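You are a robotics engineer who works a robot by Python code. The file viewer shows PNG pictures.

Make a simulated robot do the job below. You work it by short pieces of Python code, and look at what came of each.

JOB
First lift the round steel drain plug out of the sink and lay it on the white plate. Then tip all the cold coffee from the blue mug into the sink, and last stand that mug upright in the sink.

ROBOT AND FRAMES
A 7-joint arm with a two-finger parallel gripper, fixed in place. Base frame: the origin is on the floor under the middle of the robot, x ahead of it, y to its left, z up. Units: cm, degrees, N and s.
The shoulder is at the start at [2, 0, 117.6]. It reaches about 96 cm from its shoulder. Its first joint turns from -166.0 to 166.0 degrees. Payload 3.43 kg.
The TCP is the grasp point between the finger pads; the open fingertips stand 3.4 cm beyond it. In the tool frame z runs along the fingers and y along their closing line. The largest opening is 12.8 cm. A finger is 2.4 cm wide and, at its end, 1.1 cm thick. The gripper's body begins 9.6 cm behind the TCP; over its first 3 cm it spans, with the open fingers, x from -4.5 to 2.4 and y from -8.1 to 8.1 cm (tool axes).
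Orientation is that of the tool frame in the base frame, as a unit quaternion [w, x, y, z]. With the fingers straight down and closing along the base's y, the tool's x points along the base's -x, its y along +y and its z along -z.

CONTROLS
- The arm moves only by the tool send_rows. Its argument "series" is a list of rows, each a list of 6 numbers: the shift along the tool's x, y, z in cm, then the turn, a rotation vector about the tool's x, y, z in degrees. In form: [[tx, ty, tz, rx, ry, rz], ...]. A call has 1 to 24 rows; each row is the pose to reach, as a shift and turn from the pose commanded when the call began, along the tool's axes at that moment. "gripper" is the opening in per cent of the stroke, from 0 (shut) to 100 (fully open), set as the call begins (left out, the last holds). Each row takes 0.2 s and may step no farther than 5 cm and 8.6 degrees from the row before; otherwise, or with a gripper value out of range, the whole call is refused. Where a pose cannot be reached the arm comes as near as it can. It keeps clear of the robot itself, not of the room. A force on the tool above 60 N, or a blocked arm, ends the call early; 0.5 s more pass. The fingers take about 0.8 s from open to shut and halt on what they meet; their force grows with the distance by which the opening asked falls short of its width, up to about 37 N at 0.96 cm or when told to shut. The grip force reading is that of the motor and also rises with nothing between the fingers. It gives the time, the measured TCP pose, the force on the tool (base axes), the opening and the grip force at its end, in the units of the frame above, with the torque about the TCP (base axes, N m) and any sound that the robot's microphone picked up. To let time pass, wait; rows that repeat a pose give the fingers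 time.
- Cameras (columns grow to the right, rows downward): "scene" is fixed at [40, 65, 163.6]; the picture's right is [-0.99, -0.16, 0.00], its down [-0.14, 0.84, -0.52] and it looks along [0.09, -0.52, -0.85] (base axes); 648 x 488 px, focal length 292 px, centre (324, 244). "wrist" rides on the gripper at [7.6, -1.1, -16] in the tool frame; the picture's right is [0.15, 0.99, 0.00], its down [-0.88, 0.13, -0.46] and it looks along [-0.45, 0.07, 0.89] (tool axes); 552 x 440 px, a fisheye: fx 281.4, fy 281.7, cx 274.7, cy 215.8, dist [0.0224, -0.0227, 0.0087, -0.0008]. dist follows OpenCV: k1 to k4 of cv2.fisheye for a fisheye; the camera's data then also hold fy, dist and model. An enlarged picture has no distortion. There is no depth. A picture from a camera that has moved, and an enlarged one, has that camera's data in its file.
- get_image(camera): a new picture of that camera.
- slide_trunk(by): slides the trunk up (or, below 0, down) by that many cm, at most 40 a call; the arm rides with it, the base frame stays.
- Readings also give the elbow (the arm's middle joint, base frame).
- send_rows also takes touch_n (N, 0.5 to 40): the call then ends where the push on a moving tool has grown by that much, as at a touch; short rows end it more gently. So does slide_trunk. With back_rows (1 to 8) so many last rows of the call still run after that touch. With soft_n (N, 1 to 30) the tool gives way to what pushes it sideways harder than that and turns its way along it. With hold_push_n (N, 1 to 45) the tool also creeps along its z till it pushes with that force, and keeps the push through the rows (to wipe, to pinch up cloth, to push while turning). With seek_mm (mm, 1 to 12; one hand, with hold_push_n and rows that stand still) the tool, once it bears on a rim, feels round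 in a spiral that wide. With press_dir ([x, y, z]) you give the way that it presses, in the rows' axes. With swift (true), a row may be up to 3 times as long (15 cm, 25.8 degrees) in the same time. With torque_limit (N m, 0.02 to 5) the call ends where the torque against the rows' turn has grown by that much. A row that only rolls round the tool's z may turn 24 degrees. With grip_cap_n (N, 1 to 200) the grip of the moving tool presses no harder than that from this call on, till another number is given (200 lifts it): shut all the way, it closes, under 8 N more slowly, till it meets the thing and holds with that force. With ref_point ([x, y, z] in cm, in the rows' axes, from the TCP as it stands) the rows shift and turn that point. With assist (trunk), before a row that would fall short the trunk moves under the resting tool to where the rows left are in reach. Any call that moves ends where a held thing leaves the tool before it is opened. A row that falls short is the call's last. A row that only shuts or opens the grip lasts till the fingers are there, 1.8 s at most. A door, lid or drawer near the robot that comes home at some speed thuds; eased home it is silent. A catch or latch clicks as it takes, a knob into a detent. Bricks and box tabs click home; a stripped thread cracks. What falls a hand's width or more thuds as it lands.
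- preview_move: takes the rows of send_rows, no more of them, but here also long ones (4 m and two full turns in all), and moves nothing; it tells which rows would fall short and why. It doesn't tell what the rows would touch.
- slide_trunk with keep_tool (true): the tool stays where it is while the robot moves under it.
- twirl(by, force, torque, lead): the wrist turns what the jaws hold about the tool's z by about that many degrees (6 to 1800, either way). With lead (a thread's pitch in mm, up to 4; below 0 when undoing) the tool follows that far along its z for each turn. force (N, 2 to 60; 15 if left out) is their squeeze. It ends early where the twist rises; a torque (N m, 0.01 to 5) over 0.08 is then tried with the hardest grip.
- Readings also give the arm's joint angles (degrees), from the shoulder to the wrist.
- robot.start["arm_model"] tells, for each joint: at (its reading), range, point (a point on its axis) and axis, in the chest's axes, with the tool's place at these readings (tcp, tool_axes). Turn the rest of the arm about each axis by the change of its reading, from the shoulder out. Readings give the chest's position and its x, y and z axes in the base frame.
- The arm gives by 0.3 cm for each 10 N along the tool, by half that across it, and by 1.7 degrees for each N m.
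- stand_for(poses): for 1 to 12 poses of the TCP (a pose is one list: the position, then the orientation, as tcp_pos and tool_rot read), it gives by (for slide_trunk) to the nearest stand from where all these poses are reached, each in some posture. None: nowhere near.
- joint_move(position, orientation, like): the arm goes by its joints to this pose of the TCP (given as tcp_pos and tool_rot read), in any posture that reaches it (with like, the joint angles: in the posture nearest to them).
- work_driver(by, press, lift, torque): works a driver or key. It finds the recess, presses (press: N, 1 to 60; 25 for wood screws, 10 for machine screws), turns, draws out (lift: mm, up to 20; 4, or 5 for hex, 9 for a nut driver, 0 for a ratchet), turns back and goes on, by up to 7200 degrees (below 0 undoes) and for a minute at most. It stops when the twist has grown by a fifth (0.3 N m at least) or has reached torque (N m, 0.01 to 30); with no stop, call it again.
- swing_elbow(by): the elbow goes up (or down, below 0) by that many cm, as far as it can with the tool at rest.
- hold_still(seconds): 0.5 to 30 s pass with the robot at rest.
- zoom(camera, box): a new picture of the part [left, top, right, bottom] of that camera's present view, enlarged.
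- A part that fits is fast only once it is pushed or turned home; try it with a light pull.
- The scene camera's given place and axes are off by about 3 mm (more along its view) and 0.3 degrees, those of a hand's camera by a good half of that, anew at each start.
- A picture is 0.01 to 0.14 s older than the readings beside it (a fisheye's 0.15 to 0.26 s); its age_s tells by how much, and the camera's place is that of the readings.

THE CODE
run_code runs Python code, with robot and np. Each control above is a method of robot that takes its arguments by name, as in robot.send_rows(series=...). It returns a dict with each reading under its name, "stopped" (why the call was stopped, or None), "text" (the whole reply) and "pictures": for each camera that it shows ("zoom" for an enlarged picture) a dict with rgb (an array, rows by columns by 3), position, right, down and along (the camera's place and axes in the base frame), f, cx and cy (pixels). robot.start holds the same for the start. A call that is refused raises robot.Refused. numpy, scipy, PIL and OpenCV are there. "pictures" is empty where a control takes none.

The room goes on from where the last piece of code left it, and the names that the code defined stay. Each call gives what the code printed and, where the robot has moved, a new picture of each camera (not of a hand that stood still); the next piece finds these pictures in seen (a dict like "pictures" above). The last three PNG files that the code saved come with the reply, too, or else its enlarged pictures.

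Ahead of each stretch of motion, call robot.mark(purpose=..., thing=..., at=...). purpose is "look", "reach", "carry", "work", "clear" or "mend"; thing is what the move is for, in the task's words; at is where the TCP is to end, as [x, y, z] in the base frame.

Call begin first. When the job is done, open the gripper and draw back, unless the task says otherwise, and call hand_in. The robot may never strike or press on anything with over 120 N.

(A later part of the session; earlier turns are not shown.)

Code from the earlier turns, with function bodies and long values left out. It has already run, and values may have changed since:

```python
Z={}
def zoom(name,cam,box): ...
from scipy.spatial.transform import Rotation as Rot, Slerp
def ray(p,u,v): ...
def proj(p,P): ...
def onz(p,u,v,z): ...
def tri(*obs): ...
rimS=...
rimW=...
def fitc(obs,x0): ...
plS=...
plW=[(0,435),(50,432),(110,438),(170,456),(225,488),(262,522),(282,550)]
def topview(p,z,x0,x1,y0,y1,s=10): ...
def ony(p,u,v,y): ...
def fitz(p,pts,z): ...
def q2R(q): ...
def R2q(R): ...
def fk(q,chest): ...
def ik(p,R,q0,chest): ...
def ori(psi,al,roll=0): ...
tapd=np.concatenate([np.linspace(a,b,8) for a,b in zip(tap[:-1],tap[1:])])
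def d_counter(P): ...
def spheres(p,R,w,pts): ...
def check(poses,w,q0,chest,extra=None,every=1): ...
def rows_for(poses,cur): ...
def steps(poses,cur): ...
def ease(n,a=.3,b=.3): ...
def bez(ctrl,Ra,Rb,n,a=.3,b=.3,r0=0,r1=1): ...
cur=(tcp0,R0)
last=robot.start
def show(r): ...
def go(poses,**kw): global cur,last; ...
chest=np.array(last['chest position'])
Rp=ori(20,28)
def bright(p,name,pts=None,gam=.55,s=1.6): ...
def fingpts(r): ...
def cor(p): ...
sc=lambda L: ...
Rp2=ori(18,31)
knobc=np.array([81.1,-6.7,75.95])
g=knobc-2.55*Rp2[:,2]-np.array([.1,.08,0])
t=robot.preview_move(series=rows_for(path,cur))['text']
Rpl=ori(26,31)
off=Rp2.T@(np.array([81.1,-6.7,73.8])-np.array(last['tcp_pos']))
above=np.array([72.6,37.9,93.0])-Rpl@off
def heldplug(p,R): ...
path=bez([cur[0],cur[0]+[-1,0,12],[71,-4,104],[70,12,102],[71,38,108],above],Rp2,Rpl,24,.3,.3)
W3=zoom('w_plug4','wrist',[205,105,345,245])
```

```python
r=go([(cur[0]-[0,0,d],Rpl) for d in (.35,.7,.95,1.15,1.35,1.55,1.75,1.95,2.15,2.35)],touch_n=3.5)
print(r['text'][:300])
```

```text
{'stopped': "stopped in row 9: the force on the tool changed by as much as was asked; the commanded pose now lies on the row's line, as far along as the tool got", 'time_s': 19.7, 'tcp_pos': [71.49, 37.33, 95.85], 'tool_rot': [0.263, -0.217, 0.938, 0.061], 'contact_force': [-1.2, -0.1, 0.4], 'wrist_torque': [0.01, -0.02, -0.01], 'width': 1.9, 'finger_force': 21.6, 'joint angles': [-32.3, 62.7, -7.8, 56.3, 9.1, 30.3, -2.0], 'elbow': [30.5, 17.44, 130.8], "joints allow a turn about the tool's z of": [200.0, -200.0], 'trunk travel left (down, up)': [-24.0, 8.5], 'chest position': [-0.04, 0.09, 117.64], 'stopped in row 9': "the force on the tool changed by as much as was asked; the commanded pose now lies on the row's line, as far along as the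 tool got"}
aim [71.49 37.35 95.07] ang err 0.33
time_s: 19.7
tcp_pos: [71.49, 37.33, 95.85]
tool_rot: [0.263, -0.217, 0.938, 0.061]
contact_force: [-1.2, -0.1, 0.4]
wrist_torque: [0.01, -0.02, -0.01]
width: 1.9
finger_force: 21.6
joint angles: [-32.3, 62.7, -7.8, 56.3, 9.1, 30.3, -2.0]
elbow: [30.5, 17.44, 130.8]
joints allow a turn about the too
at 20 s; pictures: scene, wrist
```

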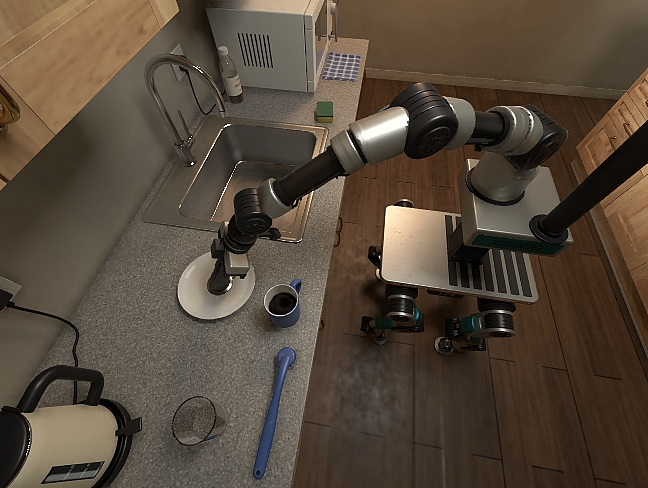

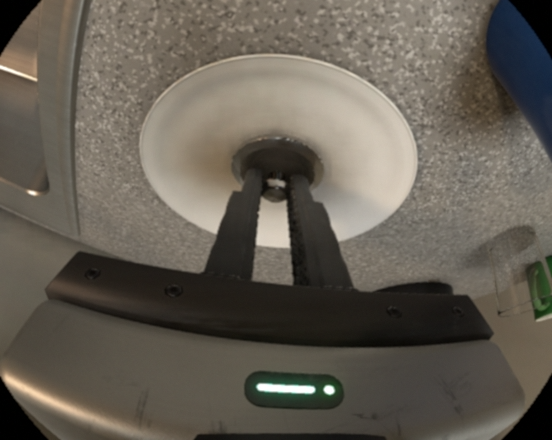

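```python
FLOOR=73.6
mugc=np.array([53.66,42.8]);GZ=96.3;RIM=100.45-GZ;BASE=90.9-GZ
AL=50;PSI=60
Rg=ori(PSI,AL);gm=np.r_[mugc,GZ]
Rh=ori(0,AL)
def heldmug(p,R):
    Rm=R@Rh.T;o=[('held',p+Rm@np.array([4*np.cos(a),4*np.sin(a),z]),.05) for a in np.arange(12)*np.pi/6 for z in(RIM,BASE)]
    a=np.radians(253-PSI);return o+[('held',p+Rm@np.array([7*np.cos(a),7*np.sin(a),0]),1)]
Rz=lambda a:Rot.from_euler('z',a,degrees=True).as_matrix();Ry=lambda a:Rot.from_euler('y',a,degrees=True).as_matrix()
from scipy.interpolate import PchipInterpolator as PC
DEL=35;PS0=42
def mkpour(p0,L,phis):
    ts=[0,50,90,122];ph=PC(ts,phis);lip=np.array([4.,0,RIM])
    Ls=PC(ts,np.array([p0+Rz(phis[0])@lip]+L))
    def f(t):
        Rm=Rz(float(ph(t)))@Ry(t);return Ls(t)-Rm@lip,Rm@Rz(-DEL)@Rh
    return f
p0=np.array([73.5,-4,93.])
pour=mkpour(p0,[[75,-1,87.],[74.5,-1.5,85.],[74,-2,86.8]],[PS0+DEL,92,108,120])
print('grasp');qg=check([(gm-9*Rg[:,2],Rg),(gm,Rg)],12.8,last['joint angles'],chest)
carry=bez([gm,gm+[0,0,9],[60,28,104],[72,0,106],p0],Rg,ori(PS0,AL),24,.35,.35,r0=.1)
print('carry',steps(carry,(gm,Rg)));qc=check(carry,8,qg,chest,heldmug,every=3)
pp=[pour(t) for t in np.linspace(0,122,15)]
print('pour');qp=check(pp,8,qc,chest,heldmug)
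print('place')
for xy,ps in (([79,7.5],40),([81,8],40),([81,8],30),([80,-17],-35),([81,-17],-40)):
    check([(np.r_[xy,FLOOR-BASE],ori(ps,AL))],11,qc,chest)
```

```text
grasp
0 [ 50.2  36.8 102.1] q [  7.  41.  43. 116. -25. -10. -16.] err 0.01 ctr 13.6 cam fing/held 8.2 tap 38.7 body
1 [53.7 42.8 96.3] q [ -6.  52.  34. 103. -22. -11. -18.] err 0.00 ctr 7.6 cam fing/held 2.4 tap 40.7 forearm
carry [3.22 1.12]
0 [53.7 42.8 96.6] q [ -6.  51.  34. 103. -22. -11. -17.] err 0.00 ctr 7.9 cam fing/held -0.0 tap 40.7 forearm
3 [ 54.4  41.1 100.3] q [  0.  48.  40. 104. -24.  -6. -17.] err 0.00 ctr 11.6 cam fing/held 3.6 tap 39.4 body
6 [ 57.4  34.1 103. ] q [ 15.  48.  49. 106. -28.  -1. -19.] err 0.00 ctr 14.3 cam fing/held 6.3 tap 32.1 body
9 [ 61.2  25.3 103.7] q [ 29.  52.  56. 105. -31.   5. -24.] err 0.00 ctr 15.0 cam fing/held 7.0 tap 23.5 body
12 [ 64.9  16.4 103.2] q [ 40.  59.  62. 100. -33.  12. -31.] err 0.00 ctr 14.5 cam fing/held 6.6 tap 15.6 body
15 [ 68.7   7.6 101.6] q [ 47.  66.  65.  93. -34.  19. -38.] err 0.00 ctr 13.0 cam fing/held 7.7 tap 9.7 body
18 [71.9  0.  98.3] q [ 50.  75.  66.  83. -35.  25. -45.] err 0.00 ctr 9.6 cam fing/held 9.3 tap 9.3 body
21 [73.3 -3.6 94.1] q [ 50.  81.  65.  77. -36.  26. -50.] err 0.00 ctr 5.6 cam fing/held 9.2 tap 11.2 box
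23 [73.5 -4.  93. ] q [ 50.  82.  65.  76. -36.  25. -50.] err 0.00 ctr 4.5 cam fing/held 8.6 tap 11.8 box
pour
0 [73.5 -4.  93. ] q [ 50.  82.  65.  76. -36.  25. -50.] err 0.00 ctr 4.5 cam fing/held 8.6 tap 11.8 box
1 [73.7 -4.8 91.2] q [ 46.  79.  60.  74. -39.  27. -49.] err 0.00 ctr 5.4 cam fing/held 8.0 tap 11.7 box
2 [74.  -5.5 89.7] q [ 41.  76.  54.  71. -43.  28. -47.] err 0.00 ctr 5.5 body fing/held 7.6 tap 11.6 box
3 [74.3 -6.  88.6] q [ 36.  74.  49.  70. -47.  29. -45.] err 0.00 ctr 5.0 body fing/held 7.5 tap 11.0 body
4 [74.6 -6.4 87.8] q [ 31.  72.  43.  68. -51.  30. -42.] err 0.00 ctr 4.6 body fing/held 7.4 tap 10.0 body
5 [75.  -6.7 87.4] q [ 26.  70.  37.  68. -56.  31. -39.] err 0.00 ctr 4.5 body fing/held 7.1 tap 9.0 body
6 [75.3 -6.8 87.4] q [ 20.  68.  31.  68. -62.  32. -35.] err 0.00 ctr 4.4 body fing/held 7.3 tap 8.0 body
7 [75.5 -6.7 87.7] q [ 15.  67.  25.  69. -68.  32. -31.] err 0.00 ctr 4.2 body fing/held 7.7 tap 7.6 body
8 [75.7 -6.5 87.9] q [ 10.  66.  19.  71. -76.  32. -25.] err 0.00 ctr 3.8 body fing/held 7.6 tap 7.8 body
9 [75.8 -6.1 88.3] q [  4.  65.  13.  73. -85.  33. -17.] err 0.00 ctr 3.2 body fing/held 7.3 tap 8.7 body
10 [75.8 -5.6 88.8] q [ -0.  65.   9.  76. -96.  36.  -9.] err 0.00 ctr 2.7 body fing/held 7.0 tap 10.1 body
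11 [75.7 -5.1 89.5] q [  -4.   65.    5.   78. -106.   40.   -2.] err 0.00 ctr 2.0 body fing/held 6.6 tap 11.9 body
12 [75.5 -4.5 90.3] q [  -8.   66.    2.   81. -114.   46.    4.] err 0.00 ctr 1.4 body fing/held 6.1 tap 13.7 body
13 [75.2 -3.8 91.3] q [ -11.   67.   -1.   83. -121.   53.    8.] err 0.00 ctr 0.8 body fing/held 5.6 tap 13.1 held
14 [74.7 -3.2 92.4] q [ -14.   69.   -4.   85. -127.   60.   11.] err 0.00 ctr 0.2 body fing/held 5.1 tap 11.7 held
place
0 [79.   7.5 79. ] q [ 29.  98.  62.  54. -38.  18. -51.] err 0.00 ctr 1.4 forearm fing/held 2.7 tap 16.5 wrist
0 [81.  8. 79.] q [ 25. 101.  65.  45. -37.  22. -54.] err 0.00 ctr 2.2 forearm fing/held 2.7 tap 15.1 wrist
0 [81.  8. 79.] q [ 22.  93.  48.  54. -31.   7. -37.] err 0.00 ctr 1.6 wrist fing/held 2.4 tap 16.6 wrist
0 [ 80. -17.  79.] q [ 31. 100.  66.  54.  38. -50. -88.] err 0.01 ctr 1.2 forearm fing/held 2.7 tap 16.5 wrist
0 [ 81. -17.  79.] q [ 27. 105.  75.  45.  35. -54. -92.] err 0.01 ctr 1.7 forearm fing/held 2.7 tap 15.1 wrist
at 20 s; pictures: none, as the robot has not moved
```

```python
def sim(poses,w,q0,extra=None):
    q=np.array(q0,float);A=[];F=[];B=[];dq=0;Q=[]
    for i,(p,R) in enumerate(poses):
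        q1,e=ik(p,R,q,chest);dq=max(dq,np.abs(q1-q).max());q=q1;Q.append(q);pts=fk(q,chest)[2];sp=spheres(p,R,w,pts)+([] if extra is None else extra(p,R))
        A.append(min((round(d_counter(c)-r,1),n,i) for n,c,r in sp if n not in('finger','held')));B.append(min((round(np.linalg.norm(tapd-c,axis=1).min()-1.4-r,1),n,i) for n,c,r in sp));F.append(e)
    a=min(A);b=min(B)
    return q,'q %s dq %.0f err %.2f minj4 %.0f ctr %.1f %s@%d tap %.1f %s@%d'%(q.round(0),dq,max(F),np.array(Q)[:,3].min(),*a,*b)
def plan(AL_,PSI_,DEL_,PS0_,phis,place_xy,place_ps,verbose=True):
    global AL,PSI,DEL,PS0,Rg,Rh,appr,appr2,carry,pp,back,pour,p0,pl
    AL,PSI,DEL,PS0=AL_,PSI_,DEL_,PS0_;Rg=ori(PSI,AL);Rh=ori(0,AL)
    prem=gm-10.5*Rg[:,2]
    appr=bez([cur[0],cur[0]+[-1,-.5,9],[60,30,110],prem-5*Rg[:,2],prem],cur[1],Rg,16,r0=.1,r1=.95)
    appr2=bez([prem,gm],Rg,Rg,8)
    p0=np.array([75.5,-3,91.])
    carry=bez([gm,gm+[0,0,9],[60,28,104],[72,3,106],p0],Rg,ori(PS0,AL),24,.35,.35,r0=.1)
    pour=mkpour(p0,[[77,-1,85.5],[77,-2,85.],[76.5,-3,89.5]],[PS0+DEL]+phis)
    pp=[pour(t) for t in np.linspace(0,120,25)[1:]]
    pl=np.r_[place_xy,FLOOR-BASE]
    back=bez([pp[-1][0],[77,0,92],pl+[-1,0,8],pl],pp[-1][1],ori(place_ps,AL),24,.15,.3,r1=.8)
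    q=last['joint angles'];print('---',AL,PSI,DEL,PS0,phis,place_xy,place_ps)
    for n,ps,w,ex in(('appr',appr+appr2,12.8,None),('carry',carry,8,heldmug),('pour',pp,8,heldmug),('back',back,8,heldmug)):
        q,s=sim(ps,w,q,ex);print(n,s)
plan(42,60,35,30,[80,95,110],[81,8],30)
plan(36,60,30,30,[80,100,120],[80,8],30)
plan(42,70,35,35,[80,95,110],[81,8],35)
plan(38,55,35,25,[75,90,110],[80,8],25)
```

```text
--- 42 60 35 30 [80, 95, 110] [81, 8] 30
appr q [-11.  49.  31.  98.  11.   1. -47.] dq 6 err 0.00 minj4 57 ctr 10.2 cam@23 tap 30.6 body@5
carry q [ 30.  66.  33.  75.   9.  15. -61.] dq 4 err 0.00 minj4 75 ctr 5.1 cam@23 tap 8.0 body@17
pour q [-42.  93. -59.  65. -48.  35. -14.] dq 6 err 0.00 minj4 51 ctr 1.0 wrist@23 tap 7.8 body@12
back q [ 14.  87.  33.  49.  -6.  15. -45.] dq 9 err 0.00 minj4 49 ctr 1.3 wrist@0 tap 9.2 body@10
--- 36 60 30 30 [80, 100, 120] [80, 8] 30
appr q [-19.  47.  21.  94.  12.   9. -42.] dq 5 err 0.00 minj4 57 ctr 11.4 body@23 tap 30.7 body@5
carry q [ 22.  63.  22.  71.  15.  22. -59.] dq 4 err 0.00 minj4 71 ctr 7.1 cam@23 tap 6.9 body@17
pour q [-45.  98. -64.  68. -51.  32. -10.] dq 6 err 0.00 minj4 39 ctr -0.8 wrist@23 tap 5.8 wrist@7
back q [  9.  84.  24.  48.  -0.  20. -42.] dq 8 err 0.00 minj4 48 ctr -0.4 wrist@0 tap 9.4 held@0
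--- 42 70 35 35 [80, 95, 110] [81, 8] 35
appr q [ -5.  53.  37.  95.  11.   8. -60.] dq 6 err 0.00 minj4 57 ctr 10.2 cam@23 tap 30.0 body@6
carry q [ 31.  67.  33.  72.  13.  20. -69.] dq 3 err 0.00 minj4 72 ctr 5.4 cam@23 tap 7.1 body@17
pour q [-43.  95. -62.  65. -43.  34. -17.] dq 5 err 0.00 minj4 51 ctr 1.0 wrist@23 tap 7.8 body@12
back q [ 14.  89.  34.  45.  -0.  20. -56.] dq 8 err 0.00 minj4 45 ctr 1.4 wrist@0 tap 9.0 body@10
--- 38 55 35 25 [75, 90, 110] [80, 8] 25
appr q [-21.  46.  20.  97.  12.   4. -37.] dq 6 err 0.00 minj4 57 ctr 11.2 body@23 tap 30.9 body@5
carry q [ 23.  62.  24.  75.  12.  16. -53.] dq 4 err 0.00 minj4 75 ctr 6.2 cam@23 tap 8.0 body@17
pour q [-41.  95. -57.  60. -48.  42. -15.] dq 6 err 0.00 minj4 37 ctr -0.4 wrist@23 tap 7.5 wrist@7
back q [  9.  83.  23.  52.  -2.  14. -35.] dq 9 err 0.00 minj4 52 ctr -0.1 wrist@0 tap 9.5 held@0
at 20 s; pictures: none, as the robot has not moved
```

```python
def mkpour2(p0,L,psis,dels,TM=120):
    ts=[0,50,90,TM];ps=PC(ts,psis);de=PC(ts,dels);lip=np.array([4.,0,RIM])
    def RR(t):
        Rt=Ry(t)@Rz(-float(de(t)))@Rh;ph=float(ps(t))-np.degrees(np.arctan2(Rt[1,2],Rt[0,2]));return Rz(ph)@Ry(t),Rz(ph)@Rt,ph
    Ps=PC(ts,np.array([p0]+L))
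    def f(t,info=False):
        Rm,R,ph=RR(t);p=Ps(t)
        return (p+Rm@lip,ph) if info else (p,R)
    return f
def plan(AL_,PSI_,psis,dels,place_xy,place_ps):
    global AL,PSI,Rg,Rh,appr,appr2,carry,pp,back,pour,p0,pl,prem
    AL,PSI=AL_,PSI_;Rg=ori(PSI,AL);Rh=ori(0,AL)
    prem=gm-10.5*Rg[:,2]
    appr=bez([cur[0],cur[0]+[-1,-.5,9],[60,30,110],prem-5*Rg[:,2],prem],cur[1],Rg,16,r0=.1,r1=.95)
    appr2=bez([prem,gm],Rg,Rg,8)
    p0=np.array([76,-3,92.])
    carry=bez([gm,gm+[0,0,9],[60,28,104],[72,3,106],p0],Rg,ori(psis[0],AL),24,.35,.35,r0=.1)
    pour=mkpour2(p0,[[77.5,-6.5,87],[78.5,-7,88.5],[78.5,-6.5,94.5]],psis,dels)
    pp=[pour(t) for t in np.linspace(0,120,25)[1:]]
    pl=np.r_[place_xy,FLOOR-BASE]
    back=bez([pp[-1][0],[77,0,95],pl+[-1,0,10],pl],pp[-1][1],ori(place_ps,AL),24,.15,.3,r1=.8)
    q=last['joint angles'];print('---',AL,PSI,psis,dels,place_xy,place_ps)
    for n,ps,w,ex in(('appr',appr+appr2,12.8,None),('carry',carry,8,heldmug),('pour',pp,8,heldmug),('back',back,8,heldmug)):
        q,s=sim(ps,w,q,ex);print(n,s)
    print([(t,pour(t,True)[0].round(1),round(pour(t,True)[1])) for t in(45,60,75,90,105,120)],np.degrees(Rot.from_matrix(pp[-1][1].T@back[-1][1]).magnitude()))
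plan(42,60,[15,8,0,-5],[60,52,38,20],[81,8],20)
plan(45,60,[15,8,0,-5],[60,52,38,22],[83,7.5],20)
plan(42,62,[15,8,0,-5],[-60,-52,-38,-20],[82,8],15)
```

```text
--- 42 60 [15, 8, 0, -5] [60, 52, 38, 20] [81, 8] 20
appr q [-11.  49.  31.  98.  11.   1. -47.] dq 6 err 0.00 minj4 57 ctr 10.2 cam@23 tap 30.6 body@5
carry q [ 21.  60.  22.  81.  15.   4. -46.] dq 3 err 0.00 minj4 81 ctr 5.9 cam@23 tap 8.9 box@19
pour q [ -13.   69.  -24.   90.    5.  -55. -142.] dq 6 err 0.00 minj4 69 ctr 2.4 wrist@23 tap 8.5 body@9
back q [ -6.  81.  -8.  54.  81.  16. -87.] dq 7 err 0.00 minj4 54 ctr 2.7 wrist@0 tap 9.2 held@0
[(45, array([74.2, -1.5, 87.2]), 123), (60, array([73.8, -2.8, 85.7]), 136), (75, array([74.2, -4. , 84.9]), 145), (90, array([74.9, -5. , 84.5]), 151), (105, array([75.8, -5.7, 85.8]), 156), (120, array([77., -6., 89.]), 162)] 151.74662361781162
--- 45 60 [15, 8, 0, -5] [60, 52, 38, 22] [83, 7.5] 20
appr q [ -7.  51.  35. 100.   9.  -4. -48.] dq 7 err 0.00 minj4 57 ctr 9.2 cam@23 tap 30.5 body@5
carry q [ 25.  61.  27.  83.  12.  -0. -46.] dq 3 err 0.00 minj4 83 ctr 4.9 cam@23 tap 9.5 box@19
pour q [ -15.   69.  -27.   90.    4.  -51. -136.] dq 5 err 0.00 minj4 70 ctr 3.5 wrist@23 tap 8.7 body@9
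back q [  1.  84.   5.  48.  65.  12. -82.] dq 4 err 0.00 minj4 48 ctr 3.7 wrist@0 tap 8.7 body@10
[(45, array([74.6, -1.3, 87.2]), 118), (60, array([74.1, -2.5, 85.7]), 132), (75, array([74.3, -3.8, 84.9]), 141), (90, array([75. , -4.8, 84.5]), 148), (105, array([75.8, -5.6, 85.8]), 154), (120, array([77. , -5.9, 89. ]), 159)] 149.8288504561394
--- 42 62 [15, 8, 0, -5] [-60, -52, -38, -20] [82, 8] 15
appr q [ -9.  50.  32.  98.  11.   2. -50.] dq 6 err 0.00 minj4 57 ctr 10.2 cam@23 tap 30.5 body@5
carry q [ 21.  60.  22.  81.  17.   4. -47.] dq 3 err 0.00 minj4 81 ctr 5.9 cam@23 tap 8.9 box@19
pour q [ 51. 108.  80.  90. -14. -46.  76.] dq 11 err 0.00 minj4 69 ctr 2.4 wrist@23 tap 8.3 body@8
back q [  9.  85.  27.  52. -55.   9.  22.] dq 4 err 0.00 minj4 52 ctr 0.9 cam@12 tap 9.0 held@1
[(45, array([ 75.8, -11.9,  87.2]), -105), (60, array([ 74.7, -11.3,  85.7]), -124), (75, array([ 74.5, -10.2,  84.9]), -139), (90, array([74.9, -9. , 84.5]), -151), (105, array([75.7, -7.8, 85.8]), -162), (120, array([76.9, -6.7, 89. ]), -172)] 173.29357910530118
at 20 s; pictures: none, as the robot has not moved
```

```python
AL,PSI=45,61;Rg=ori(PSI,AL);Rh=ori(0,AL);prem=gm-9*Rg[:,2]
def d_mug(c):
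    dr=np.linalg.norm(c[:2]-mugc)-4.05;dz=c[2]-100.5
    d1=np.hypot(max(dr,0),max(dz,0))+min(max(dr,dz),0)
    h=np.array([np.cos(np.radians(253)),np.sin(np.radians(253))])
    return min([d1]+[np.linalg.norm(c-np.r_[mugc+h*a,z])-.8 for a,z in((5,98.8),(6.5,98),(7,96),(6.3,94))])
lift=cur[0]+[-1.2,-.6,4.]
p1=[cur,cur]+bez([cur[0],cur[0]+[0,0,2],lift],cur[1],cur[1],3,.4,.2)
appr=bez([lift,lift+[-3,-1.5,7],[55,30,112],prem-5*Rg[:,2],prem],cur[1],Rg,14,.2,.35,r0=0,r1=.9)
md=[round(min(d_mug(c)-r for n,c,r in spheres(p,R,13.4,None)),1) for p,R in appr+bez([prem,gm],Rg,Rg,6)];print(md,steps(appr,p1[-1]))
print(sim(p1+appr,12.8,last['joint angles'])[1])
t=robot.preview_move(series=rows_for(p1+appr+[(gm,Rg)],cur))['text'];print(t)
if 'every row is in reach' in t and min(md[:14])>2:
    robot.mark(purpose='clear',thing='round steel drain plug',at=[float(v) for v in lift])
    r=go(p1,gripper=40)
    if not r['stopped'] and r['width']>4:
        robot.mark(purpose='reach',thing='blue mug',at=[float(v) for v in gm])
        r=go(appr,gripper=100)
    circ=[np.r_[mugc+4.01*np.array([np.cos(a),np.sin(a)]),100.45] for a in np.arange(24)*np.pi/12]+[np.r_[mugc+3.82*np.array([np.cos(a),np.sin(a)]),91] for a in np.arange(24)*np.pi/12]
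    W6=zoom('w_mug2','wrist',[185,125,365,305]);bright(W6,'w_mug2',circ,.8);zoom('z_plate2','scene',[165,225,335,345])
```

```text
[np.float64(6.7), np.float64(6.3), np.float64(5.4), np.float64(4.2), np.float64(3.6), np.float64(3.8), np.float64(4.4), np.float64(4.6), np.float64(4.6), np.float64(4.6), np.float64(4.5), np.float64(4.1), np.float64(3.6), np.float64(3.4), np.float64(3.1), np.float64(2.5), np.float64(2.1), np.float64(2.0), np.float64(2.0), np.float64(2.0)] [2.47 3.71]
q [  7.  41.  45. 112.  10.  -1. -50.] dq 8 err 0.00 minj4 56 ctr 11.5 body@0 tap 30.7 body@8
every row is in reach
{'stopped': None, 'time_s': 21.4, 'tcp_pos': [70.46, 36.81, 99.92], 'tool_rot': [0.263, -0.217, 0.938, 0.061], 'contact_force': [-0.4, 0.0, -0.1], 'wrist_torque': [-0.02, 0.01, 0.0], 'width': 5.09, 'finger_force': 0.1, 'joint angles': [-32.7, 56.8, -7.9, 61.2, 8.7, 31.2, -2.1], 'elbow': [29.2, 16.93, 134.3], "joints allow a turn about the tool's z of": [200.0, -200.0], 'trunk travel left (down, up)': [-24.0, 8.5], 'chest position': [-0.04, 0.09, 117.65]}
aim [70.29 36.73 99.85] ang err 0.0
{'stopped': None, 'time_s': 24.7, 'tcp_pos': [50.56, 37.34, 102.76], 'tool_rot': [0.328, -0.469, 0.797, 0.195], 'contact_force': [-1.0, -0.7, 0.2], 'wrist_torque': [0.0, 0.01, -0.03], 'width': 12.8, 'finger_force': 0.1, 'joint angles': [6.8, 40.2, 44.7, 111.9, 12.4, -0.2, -52.2], 'elbow': [27.22, -0.67, 143.58], "joints allow a turn about the tool's z of": [360.0, -290.0], 'trunk travel left (down, up)': [-24.0, 8.5], 'chest position': [-0.04, 0.09, 117.65]}
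aim [ 50.57  37.23 102.66] ang err 0.24
w_mug2 (552, 552, 3) {'position': array([ 43.71,  22.1 , 108.65]), 'right': array([-0.92,  0.39, -0.1 ]), 'down': array([0.03, 0.33, 0.94]), 'along': array([ 0.4 ,  0.86, -0.31]), 'f': 806.3, 'cx': 274.7, 'cy': 278.4, 'age_s': 0.211}
z_plate2 (488, 648, 3) {'position': array([ 40. ,  65. , 163.6]), 'right': array([-0.99, -0.16,  0.  ]), 'down': array([-0.14,  0.84, -0.52]), 'along': array([ 0.09, -0.52, -0.85]), 'f': 1113.1, 'cx': 606.1, 'cy': 87.7, 'age_s': 0.031}
at 25 s; pictures: scene, wrist, w_mug2.png, z_plate2.png
```

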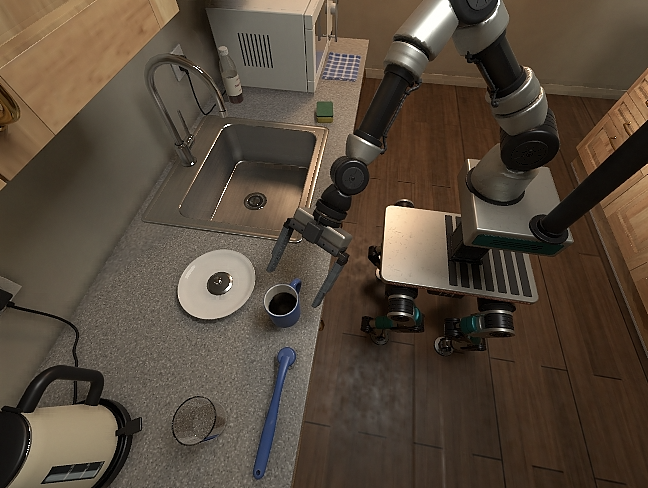

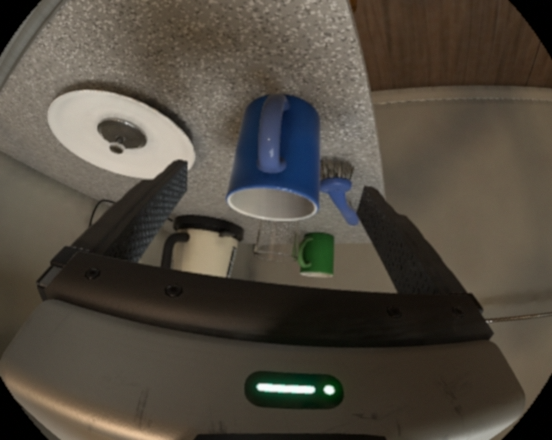

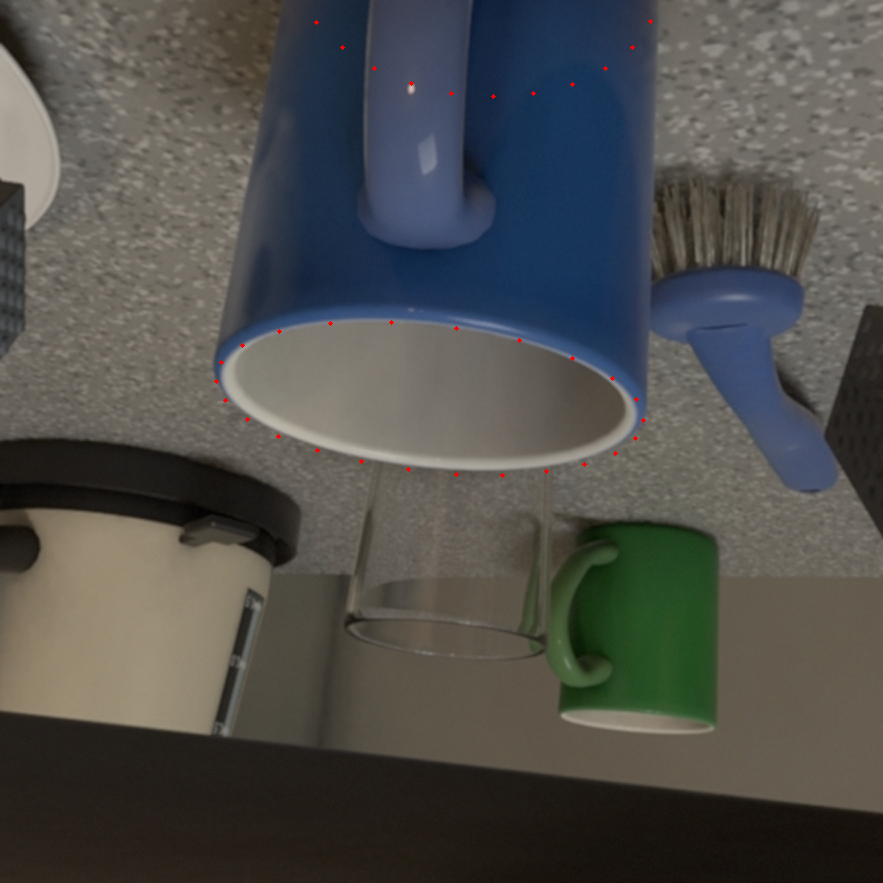

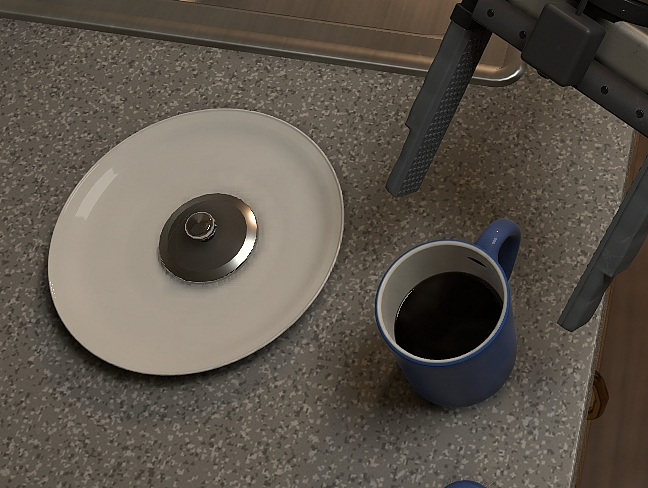

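```python
r=go(bez([cur[0],gm],Rg,Rg,8,.15,.2),touch_n=4)
show_p=robot.get_image(camera='wrist')['pictures']['wrist'];bright(show_p,'w_mug3',circ,.8);zoom('z_plate2','scene',[235,235,345,345]);0
```

```text
{'stopped': None, 'time_s': 28.8, 'tcp_pos': [53.76, 42.87, 96.42], 'tool_rot': [0.328, -0.468, 0.797, 0.194], 'contact_force': [-0.4, -0.5, 0.4], 'wrist_torque': [0.03, 0.0, -0.02], 'width': 12.8, 'finger_force': 0.1, 'joint angles': [-5.7, 51.4, 36.3, 99.8, 11.9, -2.4, -51.9], 'elbow': [31.68, 5.12, 137.94], "joints allow a turn about the tool's z of": [330.0, -220.0], 'trunk travel left (down, up)': [-24.0, 8.5], 'chest position': [-0.04, 0.09, 117.65]}
aim [53.66 42.8  96.3 ] ang err 0.25
z_plate2 (488, 648, 3) {'position': array([ 40. ,  65. , 163.6]), 'right': array([-0.99, -0.16,  0.  ]), 'down': array([-0.14,  0.84, -0.52]), 'along': array([ 0.09, -0.52, -0.85]), 'f': 1295.6, 'cx': 474.8, 'cy': 39.9, 'age_s': 0.044}
at 29 s; pictures: scene, wrist, w_mug3.png, z_plate2.png
```

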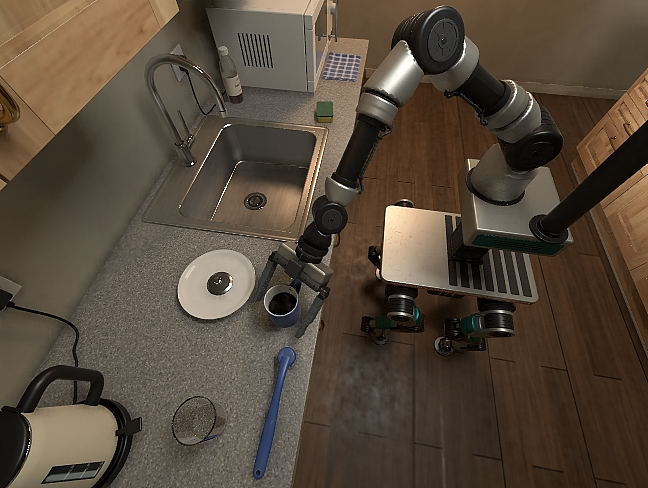

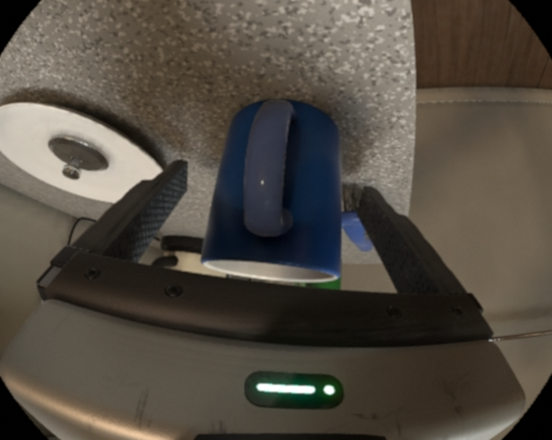

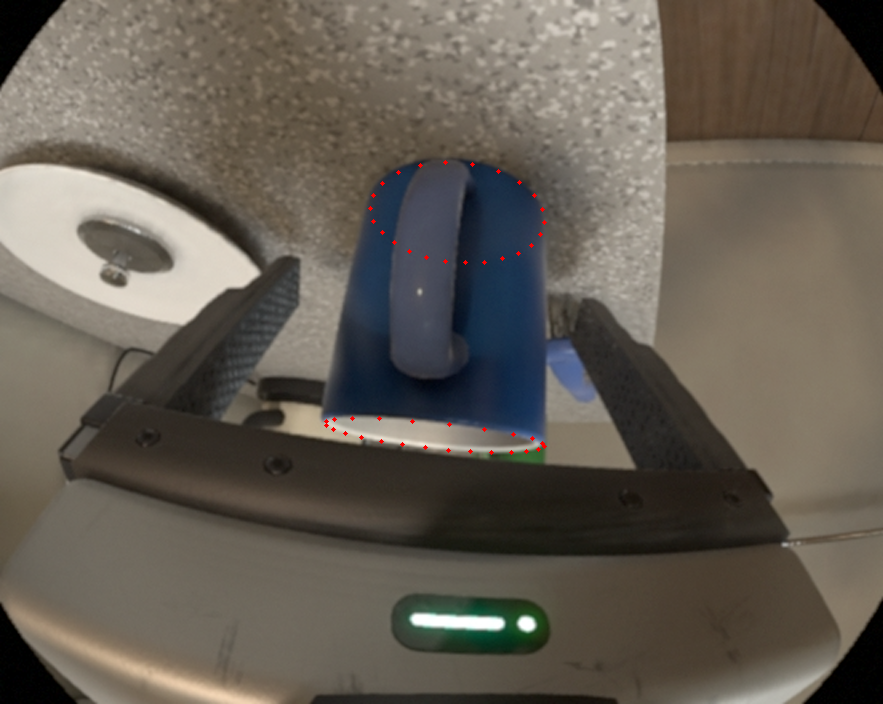

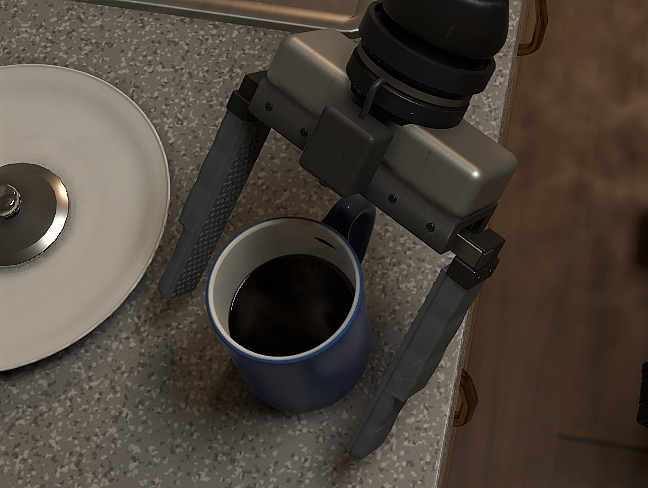

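```python
r=go([cur],gripper=0,grip_cap_n=36)
psis=[15,8,0,-5];dels=[60,52,38,22]
p0=np.array([76,-3,92.])
carry=bez([gm,gm+[0,0,10],[59,28,104],[71,3,106],p0],Rg,ori(psis[0],AL),24,.35,.35,r0=.08)
print(steps(carry,cur));check(carry,8,last['joint angles'],chest,heldmug,every=2)
print(robot.preview_move(series=rows_for(carry,cur))['text'])
```

```text
{'stopped': None, 'time_s': 29.9, 'tcp_pos': [53.77, 42.91, 96.41], 'tool_rot': [0.329, -0.469, 0.797, 0.194], 'contact_force': [-2.3, 0.1, 0.2], 'mean force': [-0.85, -0.09, 0.47], 'wrist_torque': [-0.1, 0.02, -0.04], 'width': 7.85, 'finger_force': 37.3, 'joint angles': [-6.0, 51.3, 36.1, 99.8, 11.9, -2.5, -51.9], 'elbow': [31.58, 5.19, 137.53], "joints allow a turn about the tool's z of": [330.0, -220.0], 'trunk travel left (down, up)': [-24.0, 8.5], 'chest position': [-0.05, 0.09, 117.65]}
aim [53.66 42.8  96.3 ] ang err 0.13
[3.25 2.79]
0 [53.7 42.8 96.6] q [ -6.  51.  36. 100.  12.  -3. -52.] err 0.00 ctr 9.5 cam fing/held -0.0 tap 40.7 forearm
2 [53.8 42.3 98.9] q [ -5.  48.  37. 100.  12.  -0. -51.] err 0.00 ctr 11.8 cam fing/held 2.2 tap 40.7 forearm
4 [ 55.   39.4 101.8] q [ -1.  44.  38. 102.  13.   2. -51.] err 0.00 ctr 14.8 cam fing/held 5.2 tap 37.9 body
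6 [ 57.1  34.2 103.4] q [  5.  41.  39. 105.  14.   3. -50.] err 0.00 ctr 16.3 cam fing/held 6.7 tap 33.0 body
8 [ 59.7  28.3 103.9] q [ 12.  40.  40. 106.  14.   3. -51.] err 0.00 ctr 16.8 cam fing/held 7.2 tap 27.6 body
10 [ 62.3  22.4 103.7] q [ 18.  41.  40. 106.  14.   3. -51.] err 0.00 ctr 16.7 cam fing/held 7.1 tap 22.4 body
12 [ 65.1  16.5 103.1] q [ 22.  42.  39. 104.  14.   3. -51.] err 0.00 ctr 16.0 cam fing/held 6.4 tap 17.6 body
14 [ 67.9  10.8 101.9] q [ 25.  45.  37. 100.  14.   3. -51.] err 0.00 ctr 14.8 cam fing/held 6.0 tap 13.6 body
16 [70.8  5.4 99.9] q [ 27.  48.  34.  96.  14.   3. -51.] err 0.00 ctr 12.8 cam fing/held 8.6 tap 10.8 body
18 [73.3  0.9 97.1] q [ 27.  53.  31.  90.  14.   2. -51.] err 0.00 ctr 10.1 cam fing/held 9.5 tap 9.8 held
20 [75.1 -1.8 94.2] q [ 26.  58.  29.  86.  15.   1. -50.] err 0.00 ctr 7.1 cam fing/held 9.6 tap 9.6 box
22 [75.9 -2.9 92.3] q [ 25.  61.  28.  83.  15.   0. -50.] err 0.00 ctr 5.2 cam fing/held 9.9 tap 10.0 box
23 [76. -3. 92.] q [ 25.  61.  27.  83.  15.  -0. -50.] err 0.00 ctr 4.9 cam fing/held 10.0 tap 10.1 box
every row is in reach
at 30 s; pictures: scene, wrist
```

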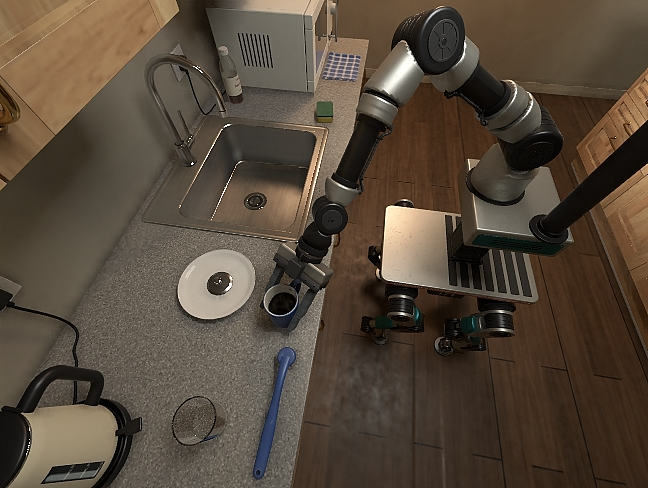

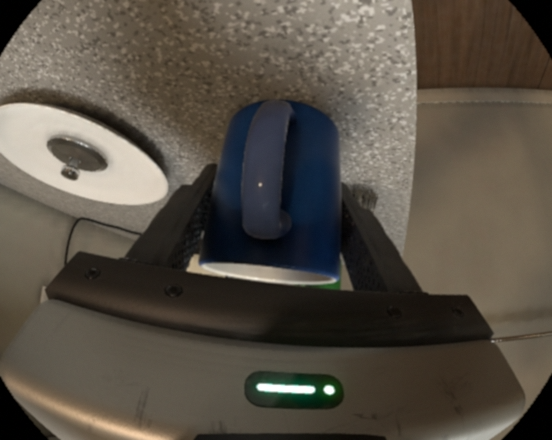

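```python
robot.mark(purpose='carry',thing='blue mug',at=[float(v) for v in p0])
r=go(carry)
zoom('z_s3','scene',[170,90,345,250])
pour=mkpour2(p0,[[77.5,-6.5,87],[78.5,-7,88.5],[78.5,-6.5,94.5]],psis,dels)
tA=[2,6,11,16.5,22,27.5,33,38,42.5,46.5,50,53,56,59,62,65,68,71,74,77,80,82.5,85,87]
tB=[89,92,95,98.5,102,105.5,109,112.5,115.5,118,119.5,120]
pA=[pour(t) for t in tA];pB=[pour(t) for t in tB]
print(steps(pA,cur),steps(pB,pA[-1]));check(pA+pB,8,last['joint angles'],chest,heldmug,every=3)
print(robot.preview_move(series=rows_for((pA+pB)[1::2],cur))['text'])
```

```text
{'stopped': None, 'time_s': 35.2, 'tcp_pos': [76.05, -3.11, 91.98], 'tool_rot': [0.378, -0.119, 0.917, 0.05], 'contact_force': [0.3, 1.1, -4.8], 'wrist_torque': [0.0, -0.05, 0.04], 'width': 7.85, 'finger_force': 36.9, 'joint angles': [25.1, 60.6, 27.2, 82.8, 11.2, 0.3, -45.5], 'elbow': [32.64, -12.64, 132.57], "joints allow a turn about the tool's z of": [360.0, -300.0], 'trunk travel left (down, up)': [-24.0, 8.5], 'chest position': [-0.01, 0.09, 117.65]}
aim [76. -3. 92.] ang err 0.27
z_s3 (488, 648, 3) {'position': array([ 40. ,  65. , 163.6]), 'right': array([-0.99, -0.16,  0.  ]), 'down': array([-0.14,  0.84, -0.52]), 'along': array([ 0.09, -0.52, -0.85]), 'f': 890.7, 'cx': 526.8, 'cy': 469.7, 'age_s': 0.021}
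[0.94 8.74] [0.87 4.05]
0 [76.1 -3.2 91.7] q [ 24.  61.  26.  82.  10.   1. -46.] err 0.00 ctr 4.9 cam fing/held 10.1 tap 10.1 box
3 [76.5 -4.6 89.4] q [ 19.  63.  19.  75.   2.   8. -54.] err 0.00 ctr 5.6 cam fing/held 9.5 tap 10.4 box
6 [77.  -5.8 87.7] q [ 19.  66.  19.  71.  -9.  12. -68.] err 0.00 ctr 4.9 body fing/held 7.3 tap 9.6 body
9 [77.4 -6.4 87. ] q [ 19.  67.  20.  71. -19.  10. -81.] err 0.00 ctr 4.1 body fing/held 6.8 tap 8.9 body
12 [77.7 -6.6 87. ] q [ 19.  67.  19.  73. -25.   5. -88.] err 0.00 ctr 4.0 body fing/held 7.1 tap 8.7 body
15 [78.  -6.8 87.2] q [ 17.  66.  15.  75. -30.  -1. -92.] err 0.00 ctr 4.2 body fing/held 7.7 tap 8.9 body
18 [78.3 -6.9 87.6] q [ 12.  65.   7.  77. -31.  -9. -96.] err 0.00 ctr 4.4 body fing/held 8.1 tap 9.4 body
21 [78.4 -7.  88. ] q [   6.   65.   -2.   80.  -27.  -18. -102.] err 0.00 ctr 4.6 body fing/held 8.6 tap 10.3 body
24 [78.5 -7.  88.4] q [   1.   65.   -9.   82.  -22.  -25. -107.] err 0.00 ctr 4.7 body fing/held 8.6 tap 11.2 body
27 [78.5 -7.  89.5] q [  -5.   66.  -17.   85.  -14.  -34. -116.] err 0.00 ctr 4.1 flange fing/held 8.6 tap 12.5 body
30 [78.5 -6.8 91.6] q [ -11.   68.  -23.   88.   -5.  -43. -126.] err 0.00 ctr 3.8 flange fing/held 8.6 tap 12.0 held
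33 [78.5 -6.6 94. ] q [ -15.   69.  -28.   90.    3.  -50. -134.] err 0.00 ctr 3.6 wrist fing/held 8.9 tap 9.8 held
35 [78.5 -6.5 94.5] q [ -16.   69.  -28.   90.    4.  -51. -135.] err 0.00 ctr 3.5 wrist fing/held 9.0 tap 9.2 held
every row is in reach
at 35 s; pictures: scene, wrist, z_s3.png
```

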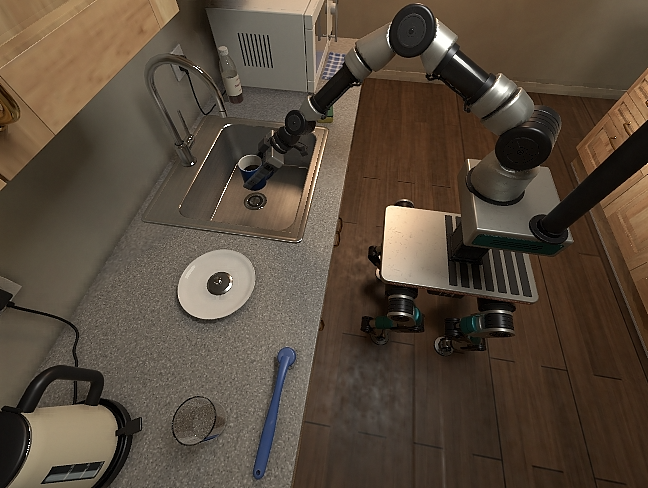

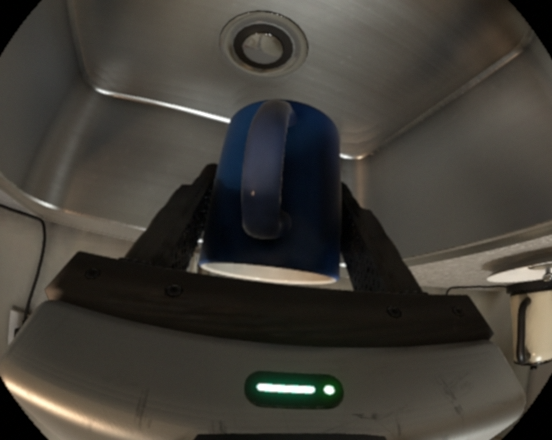

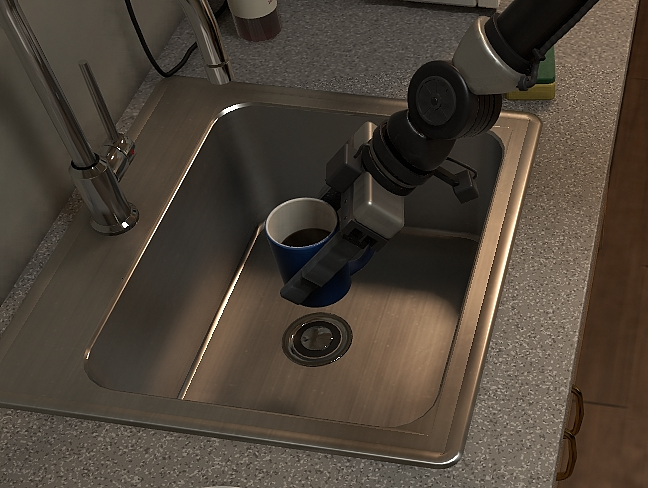

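```python
tA=[2,6,10.5,15.3,20.2,25.2,30.2,35.2,40,44.5,48.5,52,55,58,61,64,67,70,73,76,79,82,84.5,86.5]
pA=[pour(t) for t in tA];print(steps(pA,cur))
robot.mark(purpose='work',thing='cold coffee from the blue mug into the sink',at=[float(v) for v in pB[-1][0]])
r=go(pA)
zoom('z_s3','scene',[200,110,335,235]);0
```

```text
[0.84 7.98]
{'stopped': None, 'time_s': 40.5, 'tcp_pos': [78.53, -6.99, 88.38], 'tool_rot': [-0.198, 0.805, -0.388, 0.403], 'contact_force': [0.1, 0.1, -3.5], 'wrist_torque': [0.04, 0.02, 0.02], 'width': 7.85, 'finger_force': 37.2, 'joint angles': [4.2, 64.3, -4.5, 81.2, -22.5, -20.5, -107.7], 'elbow': [35.92, -3.01, 129.96], "joints allow a turn about the tool's z of": [360.0, -170.0], 'trunk travel left (down, up)': [-24.0, 8.5], 'chest position': [-0.01, 0.09, 117.65]}
aim [78.49 -6.99 88.28] ang err 0.75
z_s3 (488, 648, 3) {'position': array([ 40. ,  65. , 163.6]), 'right': array([-0.99, -0.16,  0.  ]), 'down': array([-0.14,  0.84, -0.52]), 'along': array([ 0.09, -0.52, -0.85]), 'f': 1140.1, 'cx': 544.6, 'cy': 523.1, 'age_s': 0.038}
at 41 s; pictures: scene, wrist, z_s3.png
```

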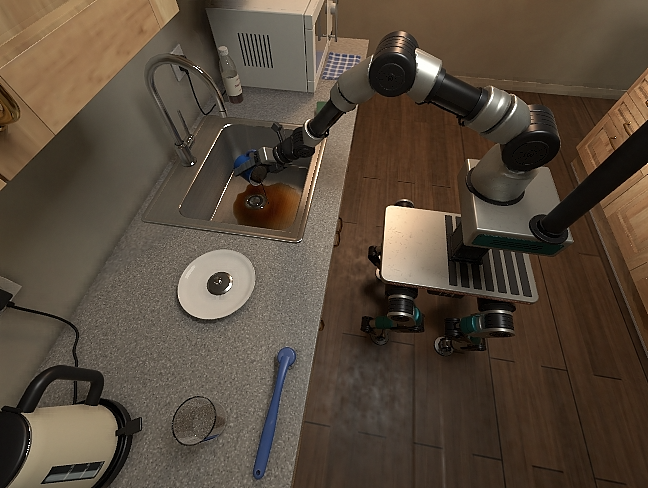

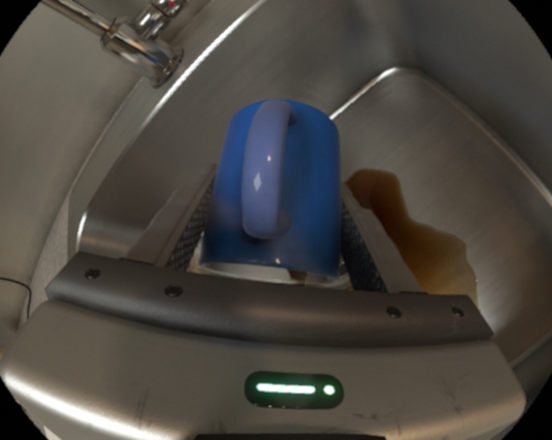

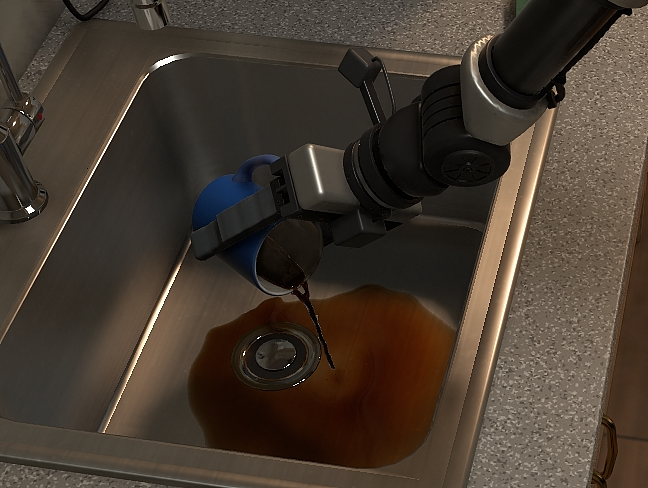

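```python
r=go(pB+[pB[-1]]*7)
zoom('z_s3','scene',[200,110,335,235]);bright(zoom('w_lip','wrist',[195,200,355,320]),'w_lip')
```

```text
{'stopped': None, 'time_s': 49.1, 'tcp_pos': [78.53, -6.6, 94.39], 'tool_rot': [-0.079, 0.764, -0.164, 0.619], 'contact_force': [0.2, 0.2, -2.6], 'mean force': [0.16, 0.21, -2.74], 'wrist_torque': [-0.01, 0.04, -0.01], 'width': 7.84, 'finger_force': 37.2, 'joint angles': [-14.6, 68.5, -26.7, 90.2, 3.4, -51.2, -136.8], 'elbow': [36.08, 7.07, 127.6], "joints allow a turn about the tool's z of": [360.0, -110.0], 'trunk travel left (down, up)': [-24.0, 8.5], 'chest position': [-0.02, 0.09, 117.66]}
aim [78.5 -6.5 94.5] ang err 0.44
z_s3 (488, 648, 3) {'position': array([ 40. ,  65. , 163.6]), 'right': array([-0.99, -0.16,  0.  ]), 'down': array([-0.14,  0.84, -0.52]), 'along': array([ 0.09, -0.52, -0.85]), 'f': 1140.1, 'cx': 544.6, 'cy': 523.1, 'age_s': 0.03}
w_lip (552, 552, 3) {'position': array([ 64.51,  -6.81, 105.3 ]), 'right': array([-0.13, -0.97, -0.18]), 'down': array([-0.62,  0.22, -0.75]), 'along': array([ 0.77,  0.02, -0.63]), 'f': 903.7, 'cx': 274.7, 'cy': 122.2, 'age_s': 0.21}
at 49 s; pictures: scene, wrist, z_s3.png, w_lip.png
```

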